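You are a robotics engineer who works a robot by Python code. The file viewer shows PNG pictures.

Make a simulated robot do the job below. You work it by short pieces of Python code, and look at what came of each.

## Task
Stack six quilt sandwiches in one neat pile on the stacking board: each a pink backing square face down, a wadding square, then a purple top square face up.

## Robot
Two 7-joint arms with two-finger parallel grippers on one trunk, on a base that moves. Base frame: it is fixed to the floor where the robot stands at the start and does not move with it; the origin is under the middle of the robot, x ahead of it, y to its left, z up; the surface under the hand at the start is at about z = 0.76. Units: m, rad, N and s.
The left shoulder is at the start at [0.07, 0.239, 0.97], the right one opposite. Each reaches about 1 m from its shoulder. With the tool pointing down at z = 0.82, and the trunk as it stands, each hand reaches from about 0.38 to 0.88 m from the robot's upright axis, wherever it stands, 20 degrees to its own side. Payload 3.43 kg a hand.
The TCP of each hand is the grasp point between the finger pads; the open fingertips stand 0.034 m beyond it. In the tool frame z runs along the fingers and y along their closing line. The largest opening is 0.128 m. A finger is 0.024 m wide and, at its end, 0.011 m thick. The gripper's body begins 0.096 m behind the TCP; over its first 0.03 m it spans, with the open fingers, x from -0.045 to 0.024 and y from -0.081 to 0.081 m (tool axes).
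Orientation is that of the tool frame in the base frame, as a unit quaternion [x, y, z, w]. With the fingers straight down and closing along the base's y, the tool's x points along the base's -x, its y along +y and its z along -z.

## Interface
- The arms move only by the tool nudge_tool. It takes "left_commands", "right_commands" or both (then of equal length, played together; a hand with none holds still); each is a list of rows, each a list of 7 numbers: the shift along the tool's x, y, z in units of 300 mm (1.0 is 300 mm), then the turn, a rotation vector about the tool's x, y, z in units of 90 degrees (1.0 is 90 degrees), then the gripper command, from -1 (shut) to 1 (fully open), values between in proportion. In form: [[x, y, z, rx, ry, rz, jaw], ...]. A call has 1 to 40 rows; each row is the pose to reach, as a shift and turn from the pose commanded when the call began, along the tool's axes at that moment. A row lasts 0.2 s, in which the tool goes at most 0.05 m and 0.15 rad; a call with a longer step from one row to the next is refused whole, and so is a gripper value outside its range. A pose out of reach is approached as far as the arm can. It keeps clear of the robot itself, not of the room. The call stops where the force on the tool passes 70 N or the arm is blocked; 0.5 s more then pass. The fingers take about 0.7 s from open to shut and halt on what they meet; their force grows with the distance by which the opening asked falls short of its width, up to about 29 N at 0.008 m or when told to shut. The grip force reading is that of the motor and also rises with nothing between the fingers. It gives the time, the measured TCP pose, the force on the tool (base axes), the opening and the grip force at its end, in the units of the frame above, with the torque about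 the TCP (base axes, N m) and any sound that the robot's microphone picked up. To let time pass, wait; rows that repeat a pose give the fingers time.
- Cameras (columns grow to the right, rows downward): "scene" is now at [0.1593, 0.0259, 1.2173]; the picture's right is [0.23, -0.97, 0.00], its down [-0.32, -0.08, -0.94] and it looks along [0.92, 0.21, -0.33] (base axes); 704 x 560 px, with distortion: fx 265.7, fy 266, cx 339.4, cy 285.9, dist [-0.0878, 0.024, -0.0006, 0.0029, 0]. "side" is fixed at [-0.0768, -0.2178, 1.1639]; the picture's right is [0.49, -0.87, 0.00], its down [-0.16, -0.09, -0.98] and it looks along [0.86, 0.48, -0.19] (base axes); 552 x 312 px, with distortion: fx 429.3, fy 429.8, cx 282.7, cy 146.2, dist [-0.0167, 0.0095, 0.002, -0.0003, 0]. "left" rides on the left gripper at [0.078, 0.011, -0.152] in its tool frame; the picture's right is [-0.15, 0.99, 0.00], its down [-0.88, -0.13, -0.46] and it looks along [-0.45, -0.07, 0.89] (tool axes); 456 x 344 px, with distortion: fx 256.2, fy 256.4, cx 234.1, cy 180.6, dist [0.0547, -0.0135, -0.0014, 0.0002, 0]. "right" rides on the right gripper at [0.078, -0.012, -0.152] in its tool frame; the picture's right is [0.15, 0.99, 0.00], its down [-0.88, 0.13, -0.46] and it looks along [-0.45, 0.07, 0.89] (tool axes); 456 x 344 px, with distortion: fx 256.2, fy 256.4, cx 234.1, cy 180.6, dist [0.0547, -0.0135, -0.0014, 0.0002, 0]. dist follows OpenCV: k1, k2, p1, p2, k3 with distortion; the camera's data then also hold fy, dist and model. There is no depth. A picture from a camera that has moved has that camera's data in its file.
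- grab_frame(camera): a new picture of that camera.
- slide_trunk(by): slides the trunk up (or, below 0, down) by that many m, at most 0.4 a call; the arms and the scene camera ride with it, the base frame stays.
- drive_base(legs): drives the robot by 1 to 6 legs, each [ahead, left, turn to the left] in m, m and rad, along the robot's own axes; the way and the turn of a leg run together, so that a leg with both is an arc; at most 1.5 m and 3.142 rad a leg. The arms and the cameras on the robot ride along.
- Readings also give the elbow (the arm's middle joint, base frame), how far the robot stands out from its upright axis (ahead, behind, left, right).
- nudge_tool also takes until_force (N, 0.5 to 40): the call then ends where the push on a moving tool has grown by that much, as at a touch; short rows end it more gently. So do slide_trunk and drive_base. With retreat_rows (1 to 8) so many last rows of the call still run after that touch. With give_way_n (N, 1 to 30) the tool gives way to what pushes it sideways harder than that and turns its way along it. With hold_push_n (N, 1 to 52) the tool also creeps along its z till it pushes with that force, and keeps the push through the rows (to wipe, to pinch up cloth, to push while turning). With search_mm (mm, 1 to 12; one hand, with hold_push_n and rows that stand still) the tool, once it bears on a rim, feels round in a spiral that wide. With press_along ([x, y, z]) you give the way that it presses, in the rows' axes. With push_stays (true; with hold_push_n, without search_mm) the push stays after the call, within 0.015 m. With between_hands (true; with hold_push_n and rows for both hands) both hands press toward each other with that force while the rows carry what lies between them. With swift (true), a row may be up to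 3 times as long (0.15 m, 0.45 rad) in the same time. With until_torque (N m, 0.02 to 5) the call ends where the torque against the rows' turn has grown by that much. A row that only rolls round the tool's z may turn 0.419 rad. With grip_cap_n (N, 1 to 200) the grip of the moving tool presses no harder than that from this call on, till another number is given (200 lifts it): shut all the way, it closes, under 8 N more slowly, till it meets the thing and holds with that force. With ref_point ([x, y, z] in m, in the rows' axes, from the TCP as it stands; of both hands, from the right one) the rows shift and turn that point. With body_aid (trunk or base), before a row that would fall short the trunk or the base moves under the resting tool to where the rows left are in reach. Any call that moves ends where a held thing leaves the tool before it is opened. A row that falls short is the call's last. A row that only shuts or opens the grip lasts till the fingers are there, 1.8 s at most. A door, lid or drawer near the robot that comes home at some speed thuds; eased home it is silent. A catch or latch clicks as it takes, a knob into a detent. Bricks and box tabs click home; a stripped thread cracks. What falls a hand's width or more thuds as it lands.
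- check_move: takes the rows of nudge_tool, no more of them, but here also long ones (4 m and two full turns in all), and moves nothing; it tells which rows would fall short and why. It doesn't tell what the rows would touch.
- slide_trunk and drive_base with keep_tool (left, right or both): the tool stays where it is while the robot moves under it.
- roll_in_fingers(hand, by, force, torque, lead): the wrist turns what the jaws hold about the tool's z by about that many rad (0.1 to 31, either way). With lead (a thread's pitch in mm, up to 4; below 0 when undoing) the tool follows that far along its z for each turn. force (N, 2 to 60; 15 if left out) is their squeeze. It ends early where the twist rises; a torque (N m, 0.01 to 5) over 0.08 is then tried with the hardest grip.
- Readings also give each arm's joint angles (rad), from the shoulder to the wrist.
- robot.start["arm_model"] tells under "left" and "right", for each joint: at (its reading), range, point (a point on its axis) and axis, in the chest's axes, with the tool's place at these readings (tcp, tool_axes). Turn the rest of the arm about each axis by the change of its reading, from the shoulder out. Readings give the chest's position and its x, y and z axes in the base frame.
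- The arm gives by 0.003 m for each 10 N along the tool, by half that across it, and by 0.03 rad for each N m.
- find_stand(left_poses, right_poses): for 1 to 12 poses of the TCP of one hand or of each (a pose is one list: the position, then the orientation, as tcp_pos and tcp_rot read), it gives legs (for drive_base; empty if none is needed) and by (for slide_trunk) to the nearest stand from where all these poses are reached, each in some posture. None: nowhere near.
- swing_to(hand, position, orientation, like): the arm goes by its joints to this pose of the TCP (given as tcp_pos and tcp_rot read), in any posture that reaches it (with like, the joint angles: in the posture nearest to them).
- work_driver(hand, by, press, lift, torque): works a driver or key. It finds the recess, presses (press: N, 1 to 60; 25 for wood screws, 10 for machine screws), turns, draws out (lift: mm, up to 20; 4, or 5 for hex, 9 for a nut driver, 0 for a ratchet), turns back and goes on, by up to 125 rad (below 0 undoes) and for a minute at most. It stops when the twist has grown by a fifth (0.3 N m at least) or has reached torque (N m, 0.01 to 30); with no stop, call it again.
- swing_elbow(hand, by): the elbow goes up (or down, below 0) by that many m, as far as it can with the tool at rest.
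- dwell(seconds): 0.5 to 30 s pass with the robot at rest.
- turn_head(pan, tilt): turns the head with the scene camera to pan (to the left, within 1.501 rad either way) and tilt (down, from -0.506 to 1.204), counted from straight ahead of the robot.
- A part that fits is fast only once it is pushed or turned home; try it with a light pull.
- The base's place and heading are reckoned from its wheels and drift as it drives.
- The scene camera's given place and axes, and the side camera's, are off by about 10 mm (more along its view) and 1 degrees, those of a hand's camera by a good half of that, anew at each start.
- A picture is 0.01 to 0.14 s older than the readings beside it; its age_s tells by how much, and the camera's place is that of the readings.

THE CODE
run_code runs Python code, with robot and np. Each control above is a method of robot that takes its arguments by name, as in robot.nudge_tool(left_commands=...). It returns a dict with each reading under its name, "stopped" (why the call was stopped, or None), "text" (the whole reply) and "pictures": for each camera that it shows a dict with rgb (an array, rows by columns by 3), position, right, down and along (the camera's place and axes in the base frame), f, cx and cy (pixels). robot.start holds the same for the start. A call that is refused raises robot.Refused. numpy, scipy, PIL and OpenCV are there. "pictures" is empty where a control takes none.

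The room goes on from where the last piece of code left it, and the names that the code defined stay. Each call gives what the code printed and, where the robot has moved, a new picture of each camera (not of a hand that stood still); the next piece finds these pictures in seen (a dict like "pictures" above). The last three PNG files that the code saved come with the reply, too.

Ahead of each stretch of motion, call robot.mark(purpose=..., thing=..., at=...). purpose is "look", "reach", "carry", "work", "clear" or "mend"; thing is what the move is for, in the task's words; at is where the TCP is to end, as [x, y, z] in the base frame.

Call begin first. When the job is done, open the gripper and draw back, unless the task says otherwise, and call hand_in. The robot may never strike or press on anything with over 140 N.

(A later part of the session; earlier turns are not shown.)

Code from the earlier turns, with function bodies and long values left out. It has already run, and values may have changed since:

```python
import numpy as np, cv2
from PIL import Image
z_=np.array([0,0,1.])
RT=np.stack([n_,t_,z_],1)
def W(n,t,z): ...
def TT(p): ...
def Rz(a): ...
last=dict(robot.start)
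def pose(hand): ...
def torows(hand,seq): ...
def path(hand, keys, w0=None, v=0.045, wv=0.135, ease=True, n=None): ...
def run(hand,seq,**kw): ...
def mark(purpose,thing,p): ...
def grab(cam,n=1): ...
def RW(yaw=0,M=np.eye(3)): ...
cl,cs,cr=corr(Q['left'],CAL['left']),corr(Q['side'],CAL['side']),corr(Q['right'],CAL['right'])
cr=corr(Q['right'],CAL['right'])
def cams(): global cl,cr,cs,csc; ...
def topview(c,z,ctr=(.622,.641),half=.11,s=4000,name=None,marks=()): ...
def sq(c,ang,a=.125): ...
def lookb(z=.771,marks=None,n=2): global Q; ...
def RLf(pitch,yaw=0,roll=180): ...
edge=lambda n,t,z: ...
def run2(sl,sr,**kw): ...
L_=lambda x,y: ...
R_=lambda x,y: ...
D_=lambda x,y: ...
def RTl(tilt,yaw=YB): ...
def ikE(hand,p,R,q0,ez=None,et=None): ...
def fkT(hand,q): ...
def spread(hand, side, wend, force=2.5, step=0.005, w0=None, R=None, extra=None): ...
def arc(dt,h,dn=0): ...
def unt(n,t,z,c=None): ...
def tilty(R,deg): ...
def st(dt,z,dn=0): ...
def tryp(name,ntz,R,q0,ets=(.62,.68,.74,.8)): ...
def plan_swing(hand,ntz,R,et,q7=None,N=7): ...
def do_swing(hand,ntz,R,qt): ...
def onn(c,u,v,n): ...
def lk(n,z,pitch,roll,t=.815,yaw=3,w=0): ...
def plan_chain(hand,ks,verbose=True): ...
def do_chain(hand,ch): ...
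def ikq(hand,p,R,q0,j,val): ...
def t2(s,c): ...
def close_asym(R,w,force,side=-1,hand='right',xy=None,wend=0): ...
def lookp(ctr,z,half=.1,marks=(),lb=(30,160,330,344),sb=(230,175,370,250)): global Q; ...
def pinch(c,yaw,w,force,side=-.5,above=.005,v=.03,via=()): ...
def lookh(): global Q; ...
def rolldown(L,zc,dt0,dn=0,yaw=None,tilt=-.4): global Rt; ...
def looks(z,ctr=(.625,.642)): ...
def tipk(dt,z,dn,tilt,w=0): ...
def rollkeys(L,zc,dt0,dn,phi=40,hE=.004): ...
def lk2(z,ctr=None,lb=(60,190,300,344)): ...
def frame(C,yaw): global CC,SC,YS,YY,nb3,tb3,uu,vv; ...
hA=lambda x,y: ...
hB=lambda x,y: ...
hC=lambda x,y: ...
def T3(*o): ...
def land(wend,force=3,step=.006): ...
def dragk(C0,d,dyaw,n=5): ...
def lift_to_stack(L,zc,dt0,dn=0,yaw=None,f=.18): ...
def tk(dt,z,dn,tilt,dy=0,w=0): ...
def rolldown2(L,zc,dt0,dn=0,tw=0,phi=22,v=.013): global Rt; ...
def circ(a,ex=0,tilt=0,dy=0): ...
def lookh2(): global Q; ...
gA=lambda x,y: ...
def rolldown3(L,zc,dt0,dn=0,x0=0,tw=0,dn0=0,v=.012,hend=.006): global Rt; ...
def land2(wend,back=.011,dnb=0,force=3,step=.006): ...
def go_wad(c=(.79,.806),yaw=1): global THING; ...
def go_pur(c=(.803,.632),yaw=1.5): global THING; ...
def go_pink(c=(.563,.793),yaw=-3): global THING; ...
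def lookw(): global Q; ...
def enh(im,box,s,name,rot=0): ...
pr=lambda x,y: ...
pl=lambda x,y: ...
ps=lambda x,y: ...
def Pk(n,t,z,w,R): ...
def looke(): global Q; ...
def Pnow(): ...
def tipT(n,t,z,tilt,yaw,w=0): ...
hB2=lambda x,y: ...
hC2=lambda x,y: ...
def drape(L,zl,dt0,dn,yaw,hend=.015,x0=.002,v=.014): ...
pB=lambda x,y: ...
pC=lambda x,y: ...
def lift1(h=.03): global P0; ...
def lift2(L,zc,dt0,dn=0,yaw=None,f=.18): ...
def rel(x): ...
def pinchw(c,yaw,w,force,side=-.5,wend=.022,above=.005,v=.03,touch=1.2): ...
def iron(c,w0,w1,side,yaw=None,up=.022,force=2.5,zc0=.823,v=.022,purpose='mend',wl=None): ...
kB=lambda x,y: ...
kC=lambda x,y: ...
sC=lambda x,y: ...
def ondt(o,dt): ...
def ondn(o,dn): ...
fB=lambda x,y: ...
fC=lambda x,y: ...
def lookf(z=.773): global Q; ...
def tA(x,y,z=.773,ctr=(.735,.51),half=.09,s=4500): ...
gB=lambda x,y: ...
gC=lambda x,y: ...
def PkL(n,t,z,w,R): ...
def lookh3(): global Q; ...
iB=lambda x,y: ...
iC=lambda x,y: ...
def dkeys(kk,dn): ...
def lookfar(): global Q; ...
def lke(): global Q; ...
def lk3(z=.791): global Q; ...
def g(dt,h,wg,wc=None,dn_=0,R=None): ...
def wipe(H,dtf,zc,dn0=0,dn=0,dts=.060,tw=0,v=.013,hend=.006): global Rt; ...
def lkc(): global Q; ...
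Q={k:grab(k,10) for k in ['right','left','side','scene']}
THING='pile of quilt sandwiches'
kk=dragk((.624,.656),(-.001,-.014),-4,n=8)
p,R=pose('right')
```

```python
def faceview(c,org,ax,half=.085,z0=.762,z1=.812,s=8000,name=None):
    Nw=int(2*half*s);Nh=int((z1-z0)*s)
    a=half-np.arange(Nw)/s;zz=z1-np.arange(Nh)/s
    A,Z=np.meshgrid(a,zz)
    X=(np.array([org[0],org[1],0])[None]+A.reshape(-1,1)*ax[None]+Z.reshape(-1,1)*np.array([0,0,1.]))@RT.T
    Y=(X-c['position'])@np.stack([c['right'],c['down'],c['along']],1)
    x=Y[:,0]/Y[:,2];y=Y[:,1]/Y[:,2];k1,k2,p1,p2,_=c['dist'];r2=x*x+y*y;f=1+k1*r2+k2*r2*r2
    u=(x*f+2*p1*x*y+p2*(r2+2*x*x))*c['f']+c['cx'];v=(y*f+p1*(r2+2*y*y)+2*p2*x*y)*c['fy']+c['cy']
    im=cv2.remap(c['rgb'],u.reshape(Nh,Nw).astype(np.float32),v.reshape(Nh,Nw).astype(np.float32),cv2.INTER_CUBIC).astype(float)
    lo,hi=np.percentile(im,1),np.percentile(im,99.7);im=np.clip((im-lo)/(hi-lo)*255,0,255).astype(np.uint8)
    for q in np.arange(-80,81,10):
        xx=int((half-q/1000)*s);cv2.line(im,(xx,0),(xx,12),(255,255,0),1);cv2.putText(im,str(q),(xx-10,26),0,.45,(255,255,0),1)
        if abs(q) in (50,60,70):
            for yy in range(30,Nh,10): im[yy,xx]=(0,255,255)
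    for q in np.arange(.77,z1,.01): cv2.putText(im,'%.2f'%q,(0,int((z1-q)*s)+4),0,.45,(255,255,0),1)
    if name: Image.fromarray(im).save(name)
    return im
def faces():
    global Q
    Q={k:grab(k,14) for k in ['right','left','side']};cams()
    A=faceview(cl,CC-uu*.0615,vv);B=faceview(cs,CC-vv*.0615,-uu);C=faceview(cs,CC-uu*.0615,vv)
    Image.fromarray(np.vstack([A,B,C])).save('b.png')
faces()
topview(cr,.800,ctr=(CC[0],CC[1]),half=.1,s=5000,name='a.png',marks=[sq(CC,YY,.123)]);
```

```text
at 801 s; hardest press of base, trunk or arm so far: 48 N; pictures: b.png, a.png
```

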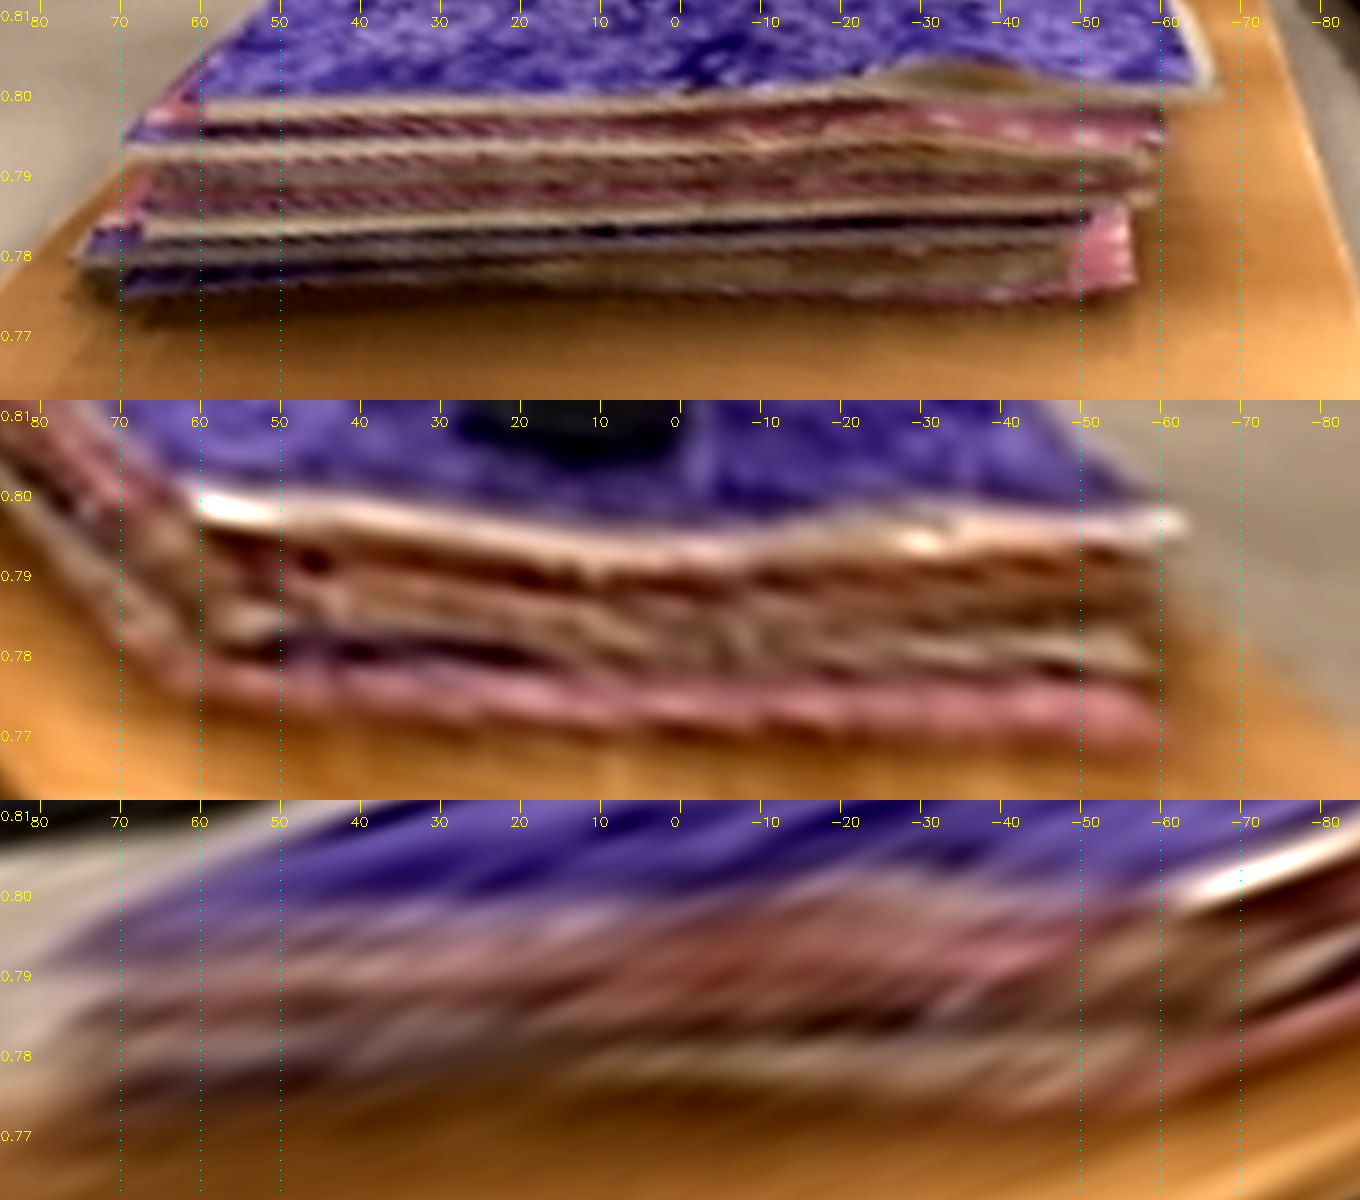

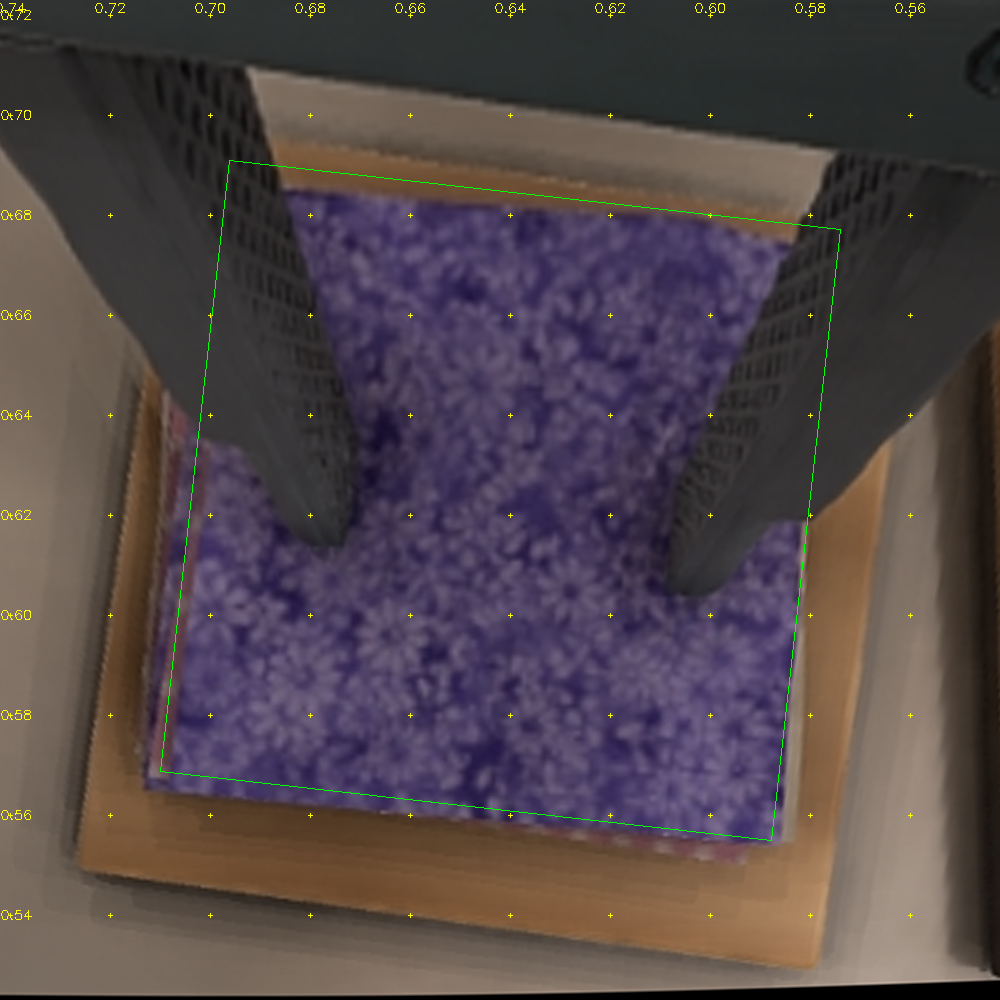

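```python
THING='top quilt sandwich'
p,R=pose('right');mark('mend',THING,p+W(*vv)*.006)
d=vv*.006
r=run('right',[(p,R,last['right_width'])]+dragk((.623,.642),(d[0],d[1]),0,n=5),hold_push_n=1.2)
faces()
topview(cr,.800,ctr=(CC[0],CC[1]),half=.1,s=5000,name='a.png',marks=[sq(CC,YY,.123)]);
```

```text
right t=802.9 ntz [0.6232 0.646  0.8333] rot [ 0.1  0.1 -6.9] F [-0.  -1.4  2.2] w 0.0654 gf 0.0 elb [0.71 0.32 1.09] q [ 0.95  0.83 -1.28  1.95 -2.02  1.55 -1.08] stop None
at 803 s; hardest press of base, trunk or arm so far: 48 N; pictures: scene, right, side, b.png, a.png
```

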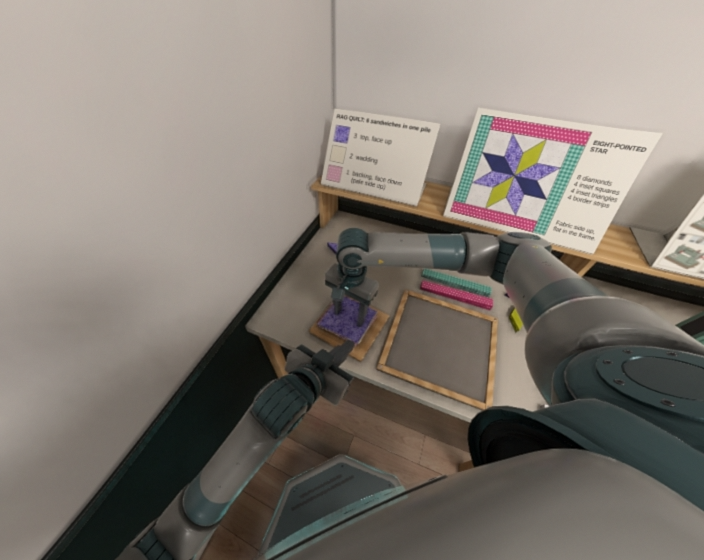

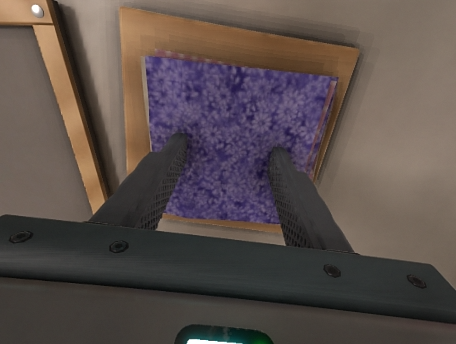

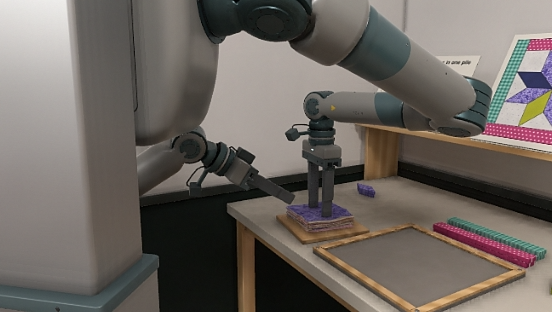

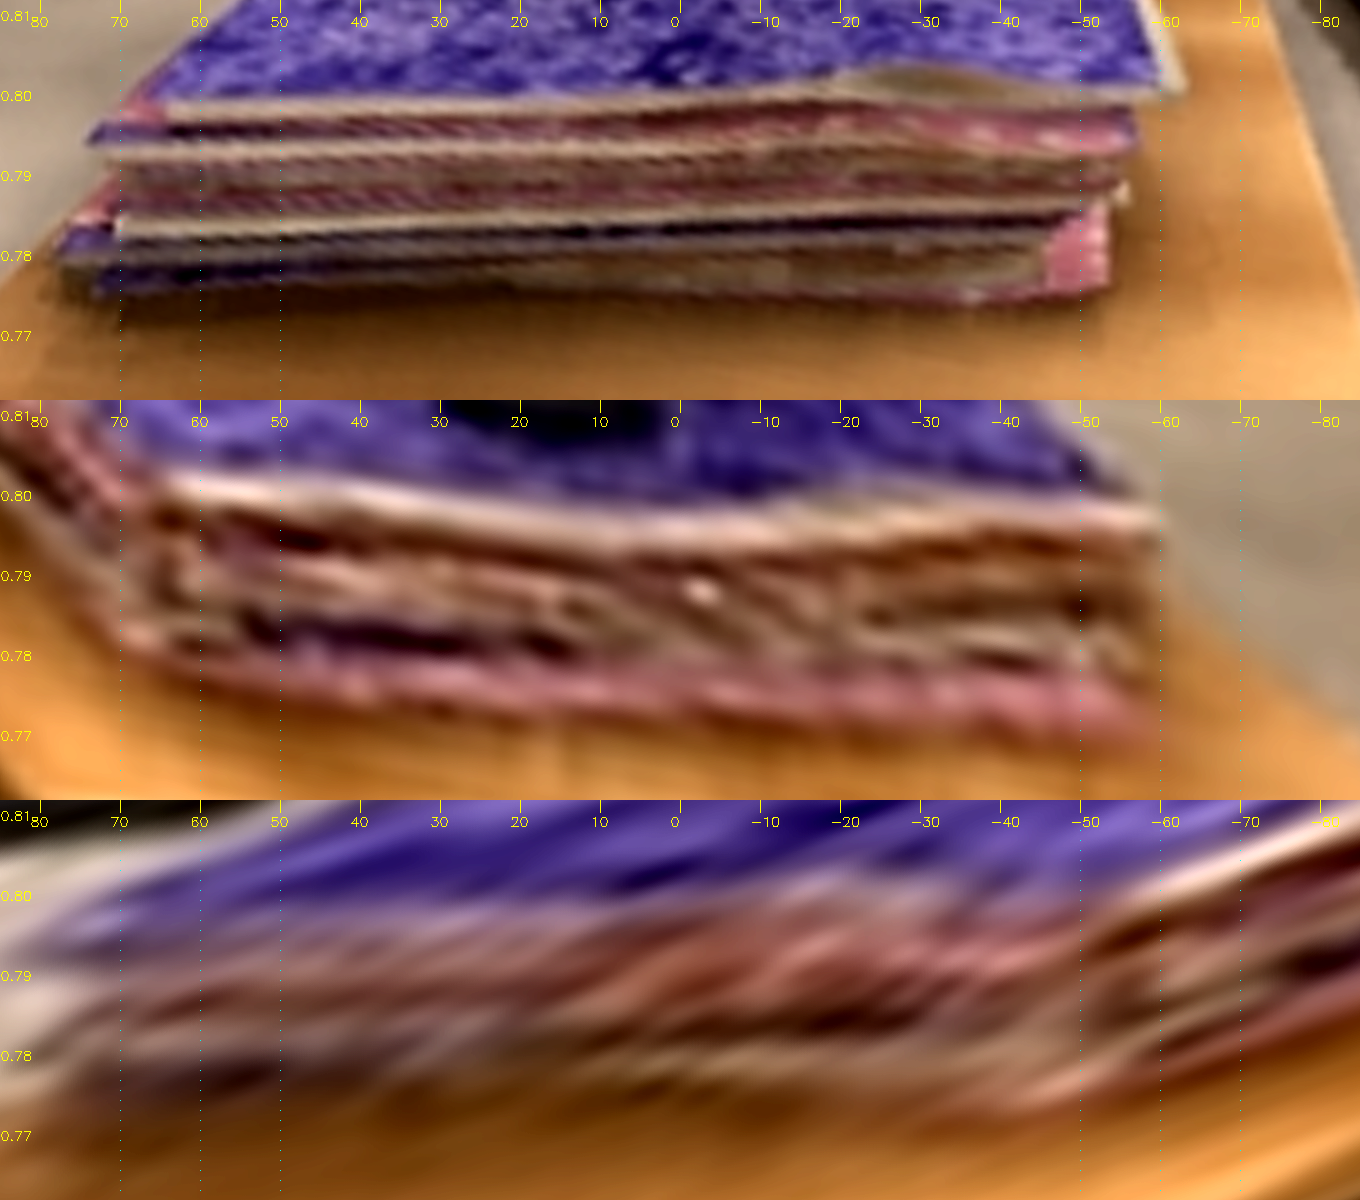

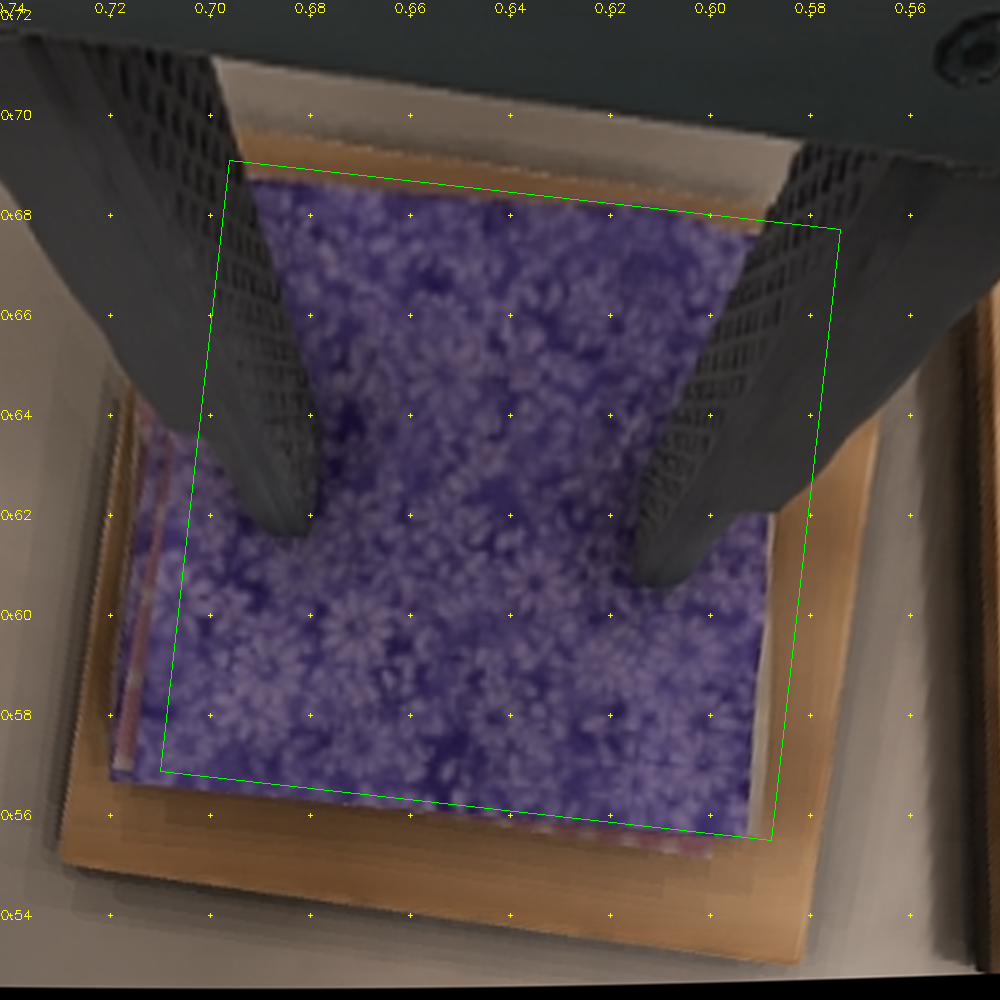

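```python
p,R=pose('right');w=last['right_width'];mark('mend',THING,p+W(*vv)*.006+z_*.0016)
up=z_*.0016
r=run('right',[(p+up,R,w)]+[(p+up+W(*vv)*a,R,w) for a in (.0005,.002,.004,.0055,.006)])
faces()
topview(cr,.800,ctr=(CC[0],CC[1]),half=.1,s=5000,name='a.png',marks=[sq(CC,YY,.123)]);
```

```text
right t=804.3 ntz [0.6254 0.6516 0.8344] rot [ 0.1  0.1 -6.9] F [-0.3 -0.9  1.1] w 0.0654 gf 0.1 elb [0.71 0.33 1.1 ] q [ 0.96  0.82 -1.28  1.94 -2.02  1.55 -1.08] stop None
at 804 s; hardest press of base, trunk or arm so far: 48 N; pictures: scene, right, side, b.png, a.png
```

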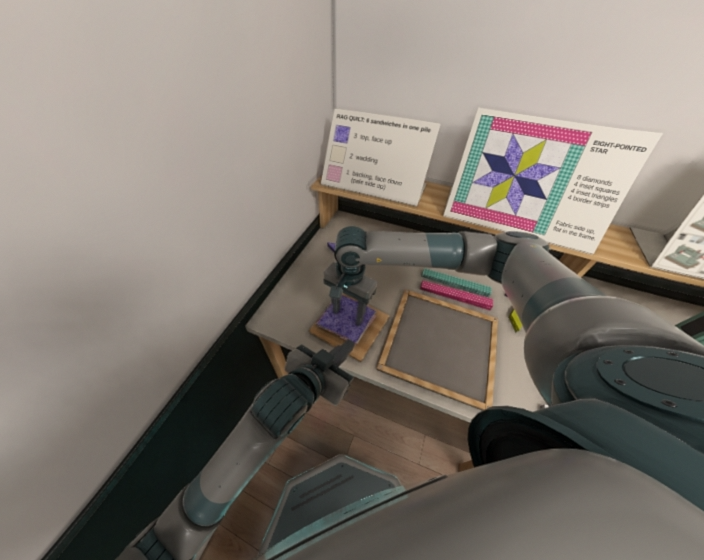

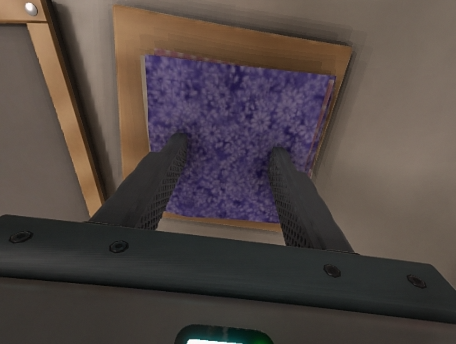

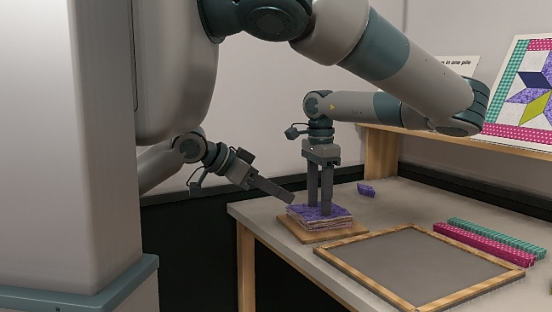

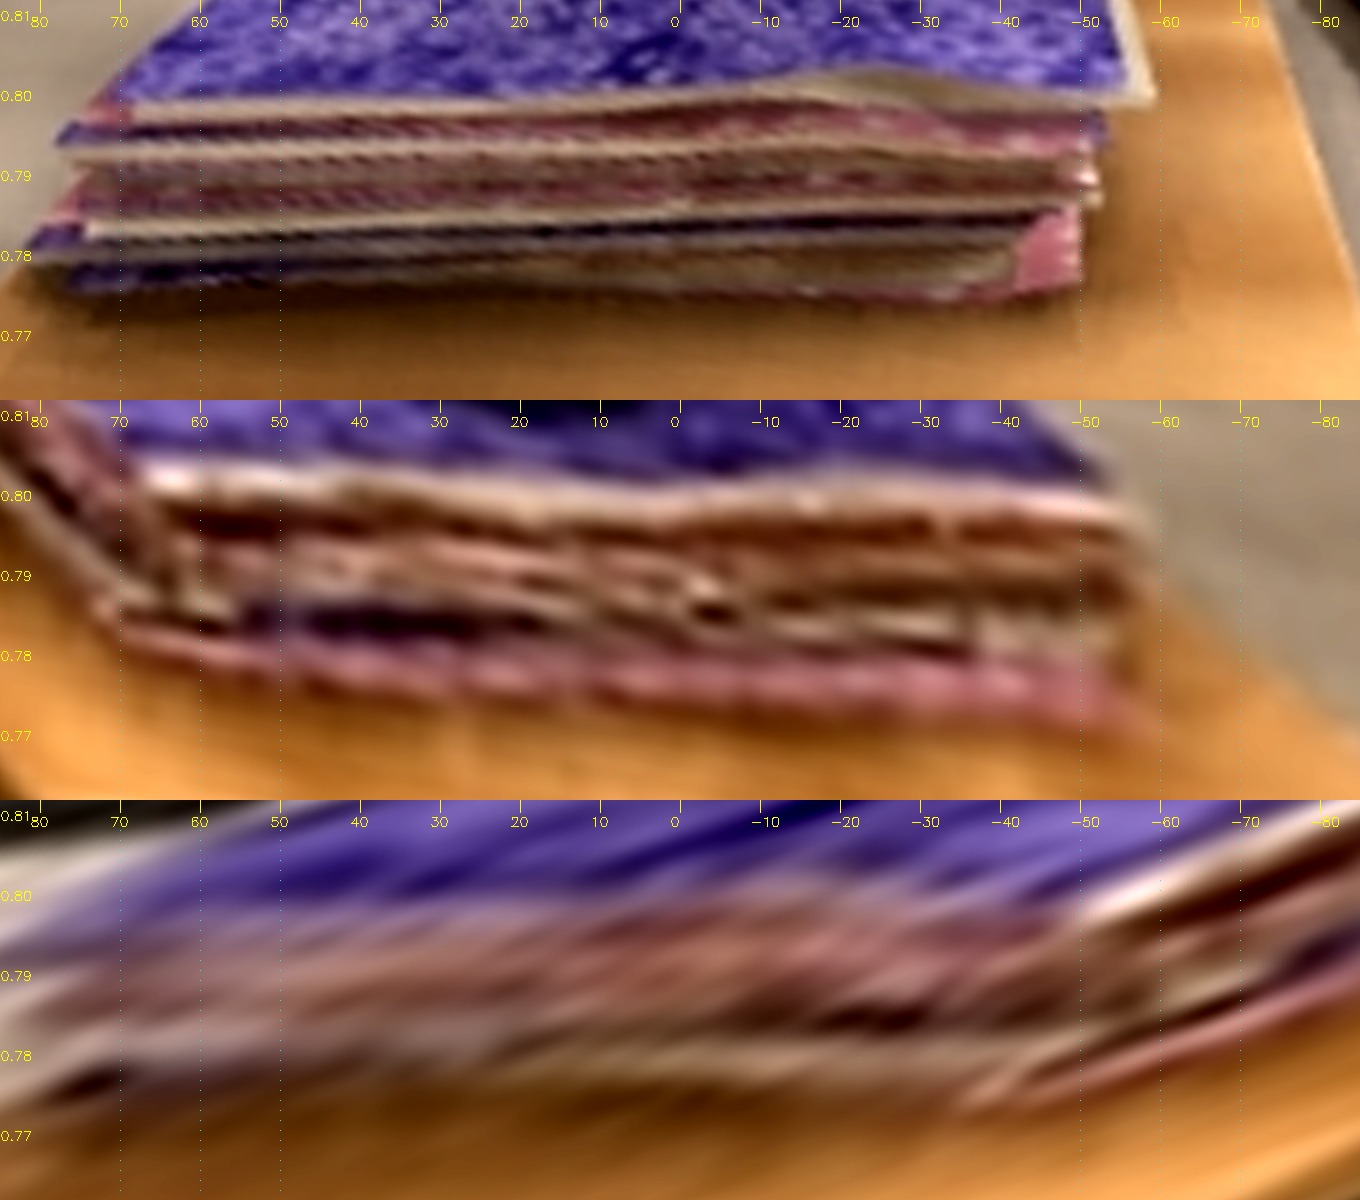

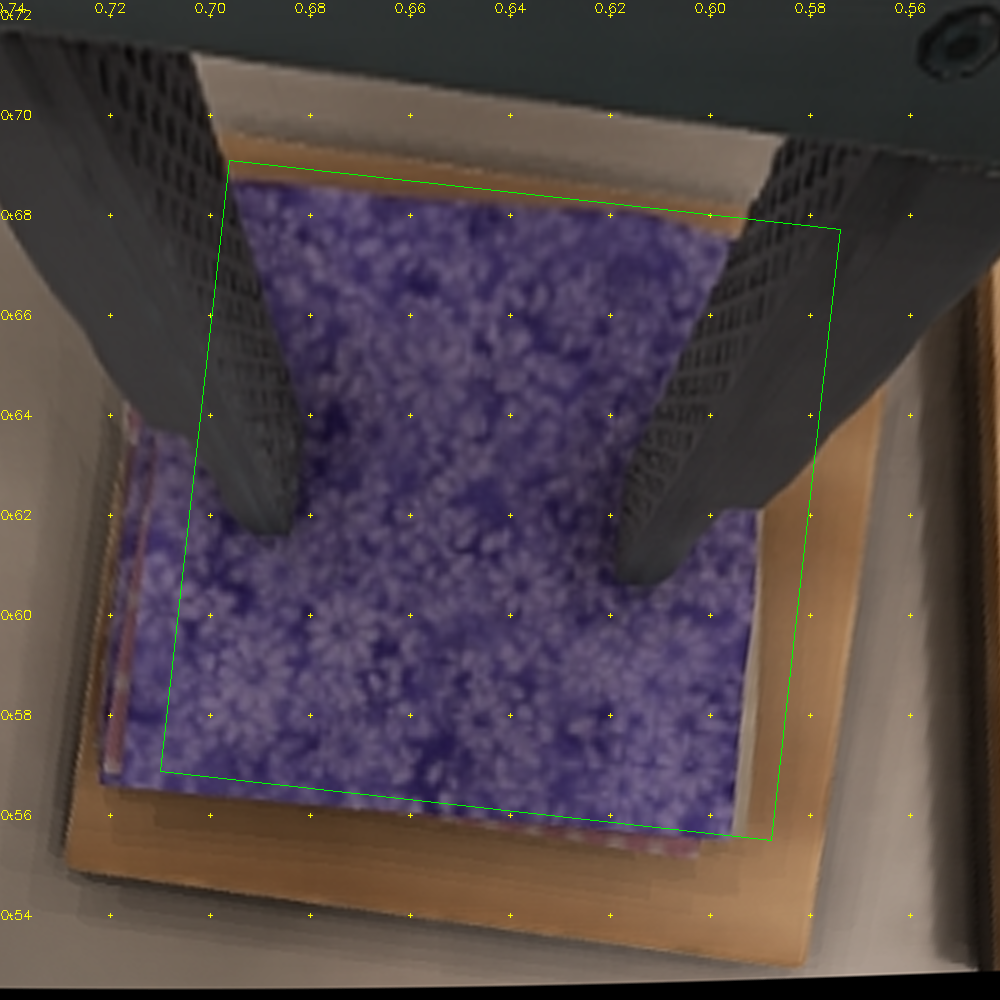

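```python
THING='pile of quilt sandwiches'
p,R=pose('right');w=last['right_width'];Rs=RW(-7)
q=CC+uu*.001+vv*.106
pe=W(q[0],q[1],.8095);mark('mend',THING,pe)
qa=CC+vv*.035;qb=CC+vv*.090
seq=path('right',[(p+z_*.014,R,w),(W(qa[0],qa[1],.856),Rs,.04),(W(qb[0],qb[1],.853),Rs,.008),(W(q[0],q[1],.838),Rs,.001),(pe,Rs,.001)],v=.05)
print(len(seq))
ck=robot.check_move(right_commands=torows('right',seq));print(ck['text'][:300])
```

```text
5
every row is in reach
at 804 s; hardest press of base, trunk or arm so far: 48 N; pictures: scene, side
```

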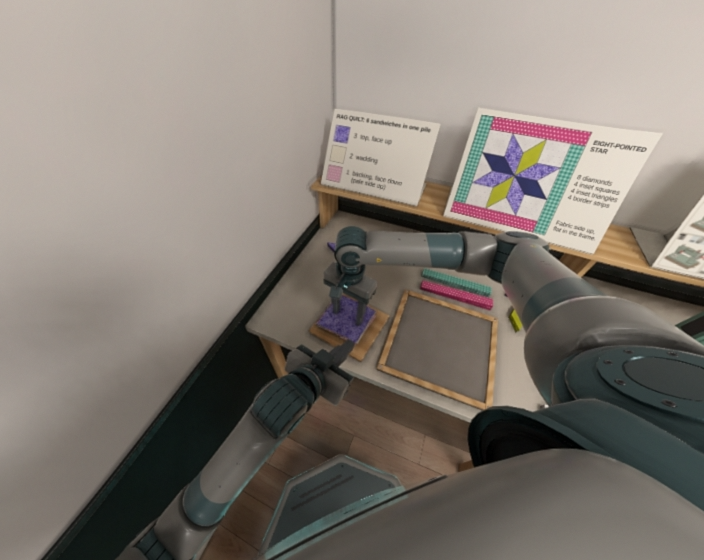

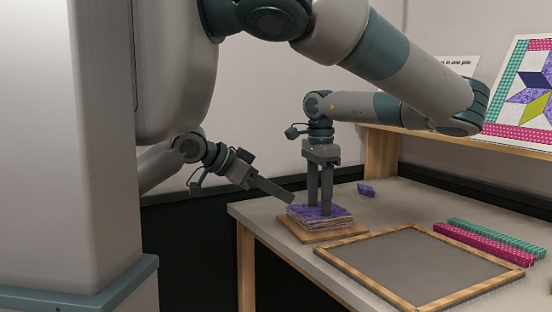

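```python
pe1=W(q[0],q[1],.846);mark('mend',THING,pe1)
seq=path('right',[(p+z_*.015,R,w),(W(qa[0],qa[1],.858),Rs,.04),(W(qb[0],qb[1],.855),Rs,.008),(pe1,Rs,.001)],v=.02)
print(len(seq))
r=run('right',seq)
faces()
topview(cr,.771,ctr=(.624,.66),half=.115,s=4500,name='a.png',marks=[[(0.550,0.747),(0.7245,0.720),(0.698,0.544),(0.5235,0.571)]])
enh(Q['right']['rgb'],(180,50,420,290),4,'c.png',180)
```

```text
7
right t=806.4 ntz [0.6349 0.7492 0.8485] rot [-0.2 -0.1 -6.9] F [ 0.1 -0.2  0.2] w 0.0001 gf 22.2 elb [0.7  0.42 1.09] q [ 1.06  0.62 -1.28  1.67 -1.99  1.59 -1.15] stop None
at 806 s; hardest press of base, trunk or arm so far: 48 N; pictures: scene, right, side, b.png, a.png, c.png
```

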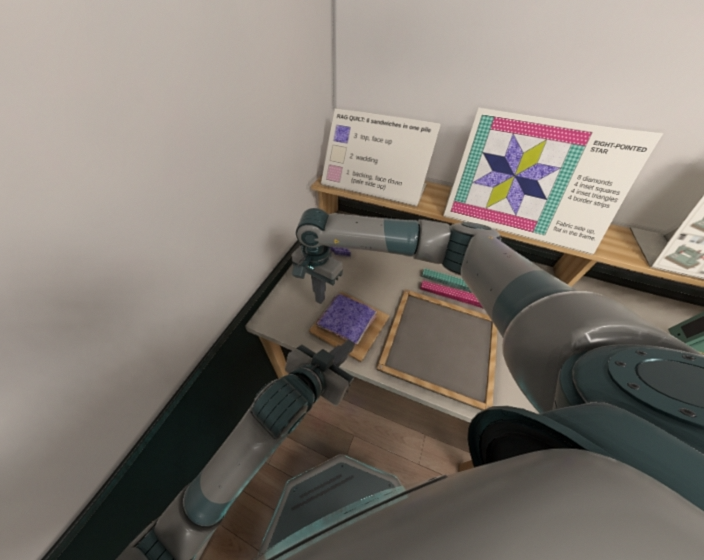

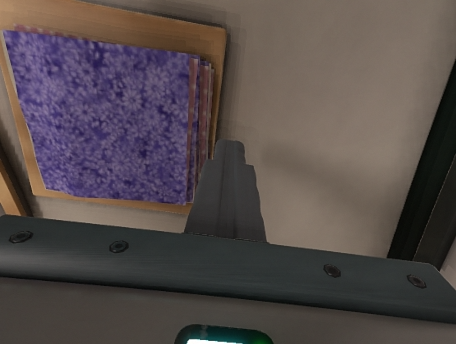

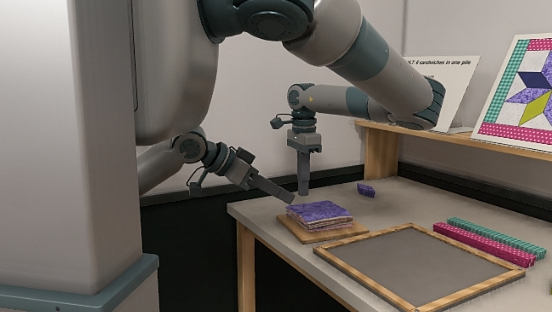

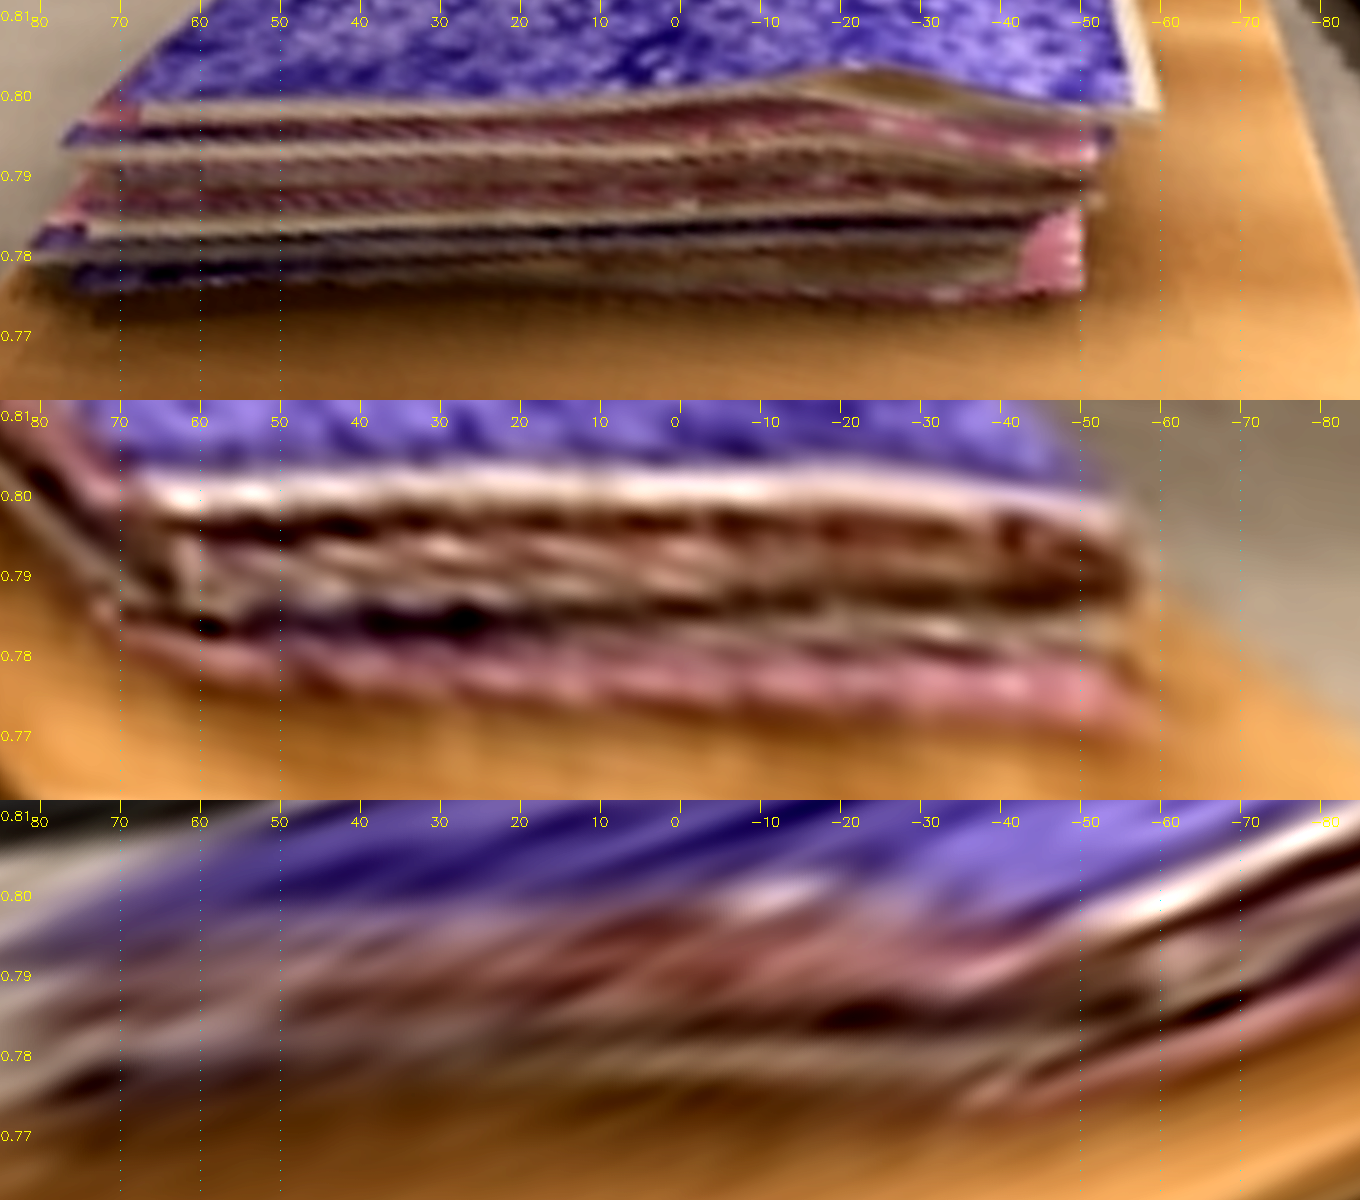

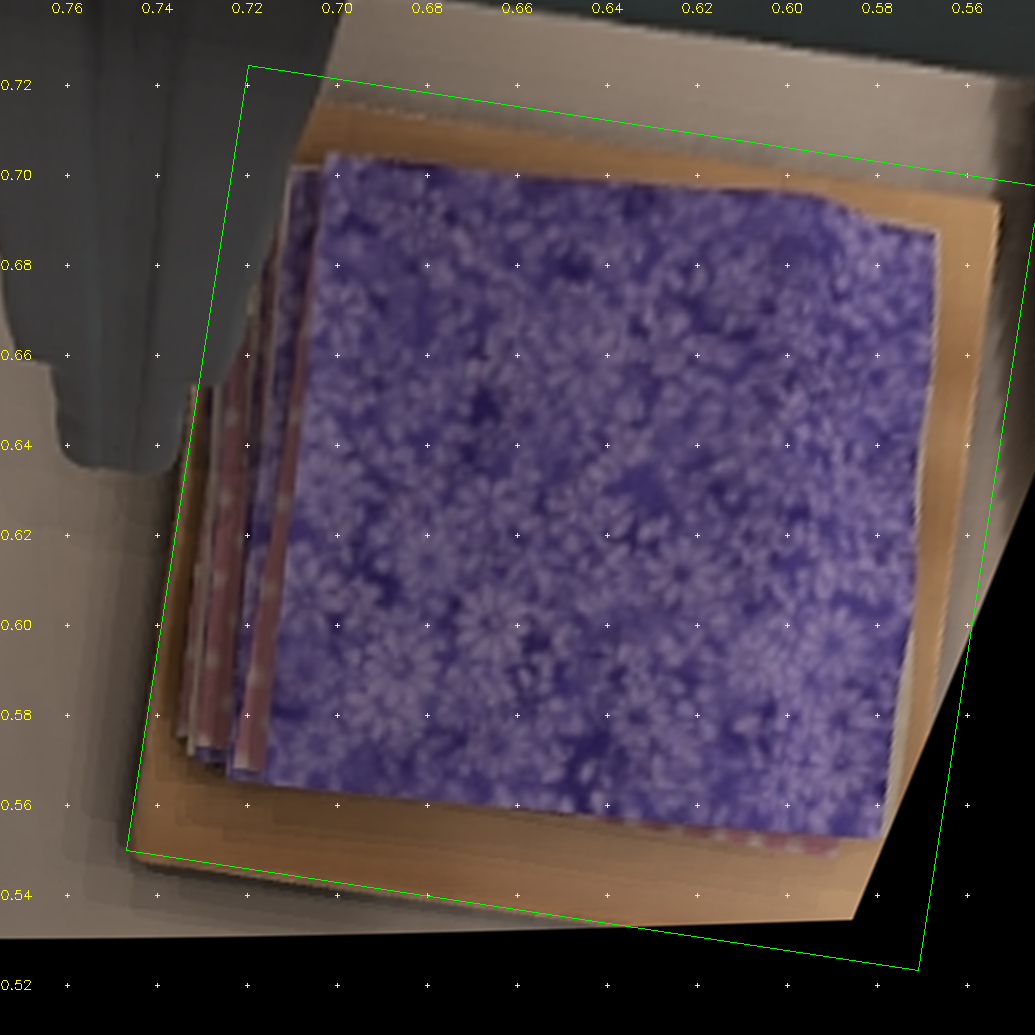

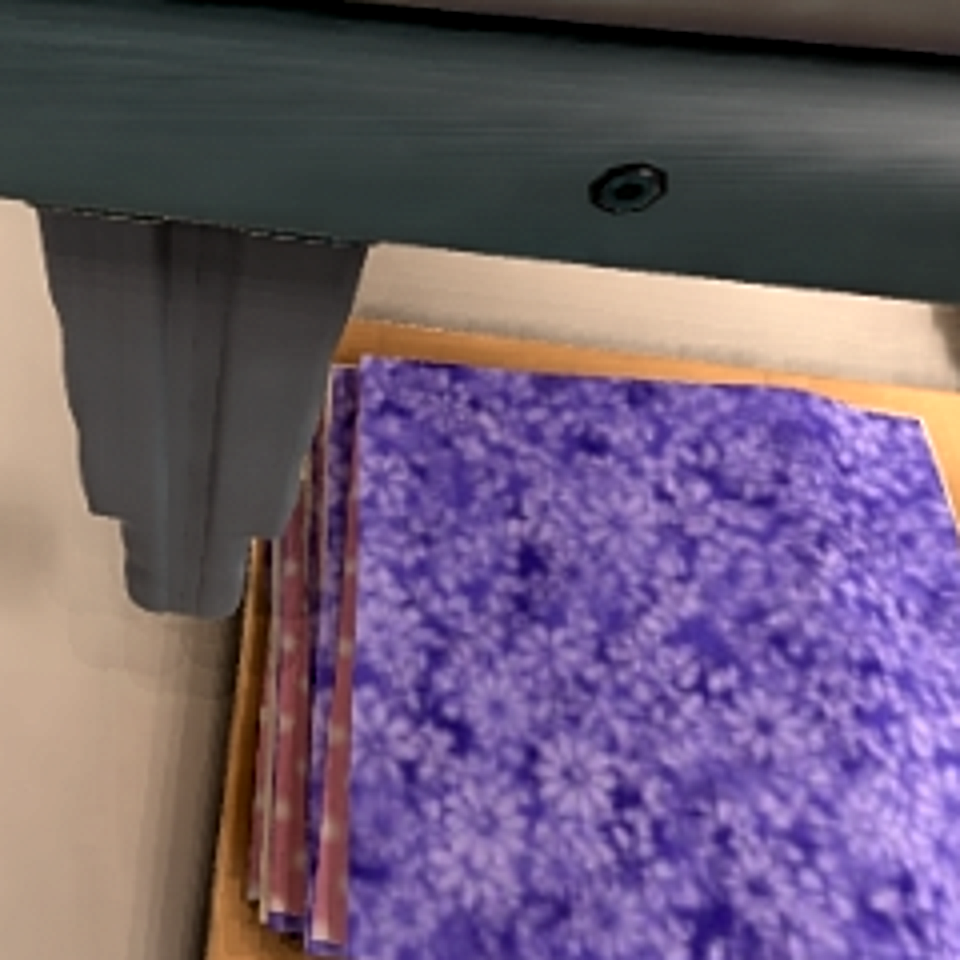

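```python
p,R=pose('right');Rs=RW(-7);v7=Rz(-7)[:,1]
q0=np.array([.634,.749,0]);q1=q0-v7*.021
mark('work',THING,W(q1[0],q1[1],.8078))
r=run('right',[(W(q0[0],q0[1],z),Rs,0) for z in (.838,.824,.814,.8095)])
r=run('right',[(W(*(q0-v7*a+[0,0,.8078])),Rs,0) for a in (.001,.005,.009,.013,.017,.021)],until_force=2.5)
faces()
topview(cr,.771,ctr=(.624,.66),half=.115,s=4500,name='a.png',marks=[[(0.550,0.747),(0.7245,0.720),(0.698,0.544),(0.5235,0.571)]])
enh(Q['left']['rgb'],(40,190,250,310),6,'c.png',180)
```

```text
right t=807.6 ntz [0.6349 0.7489 0.8091] rot [ 0.2  0.2 -6.9] F [ 0.4  0.5 -0.2] w 0.0001 gf 21.8 elb [0.69 0.41 1.08] q [ 1.01  0.6  -1.3   1.62 -2.03  1.52 -1.18] stop None
right t=808.9 ntz [0.6325 0.7446 0.8057] rot [-0.2 -0.1 -7.5] F [ 0.5 -1.3  1.1] w 0.0001 gf 22.2 elb [0.69 0.41 1.08] q [ 1.    0.61 -1.31  1.63 -2.03  1.52 -1.16] stop stopped in row 4 (right hand): the force on the tool changed by as much as was asked; the commanded pose now lies on the row's line, as far along as the tool got
at 809 s; hardest press of base, trunk or arm so far: 48 N; pictures: scene, right, side, b.png, a.png, c.png
```

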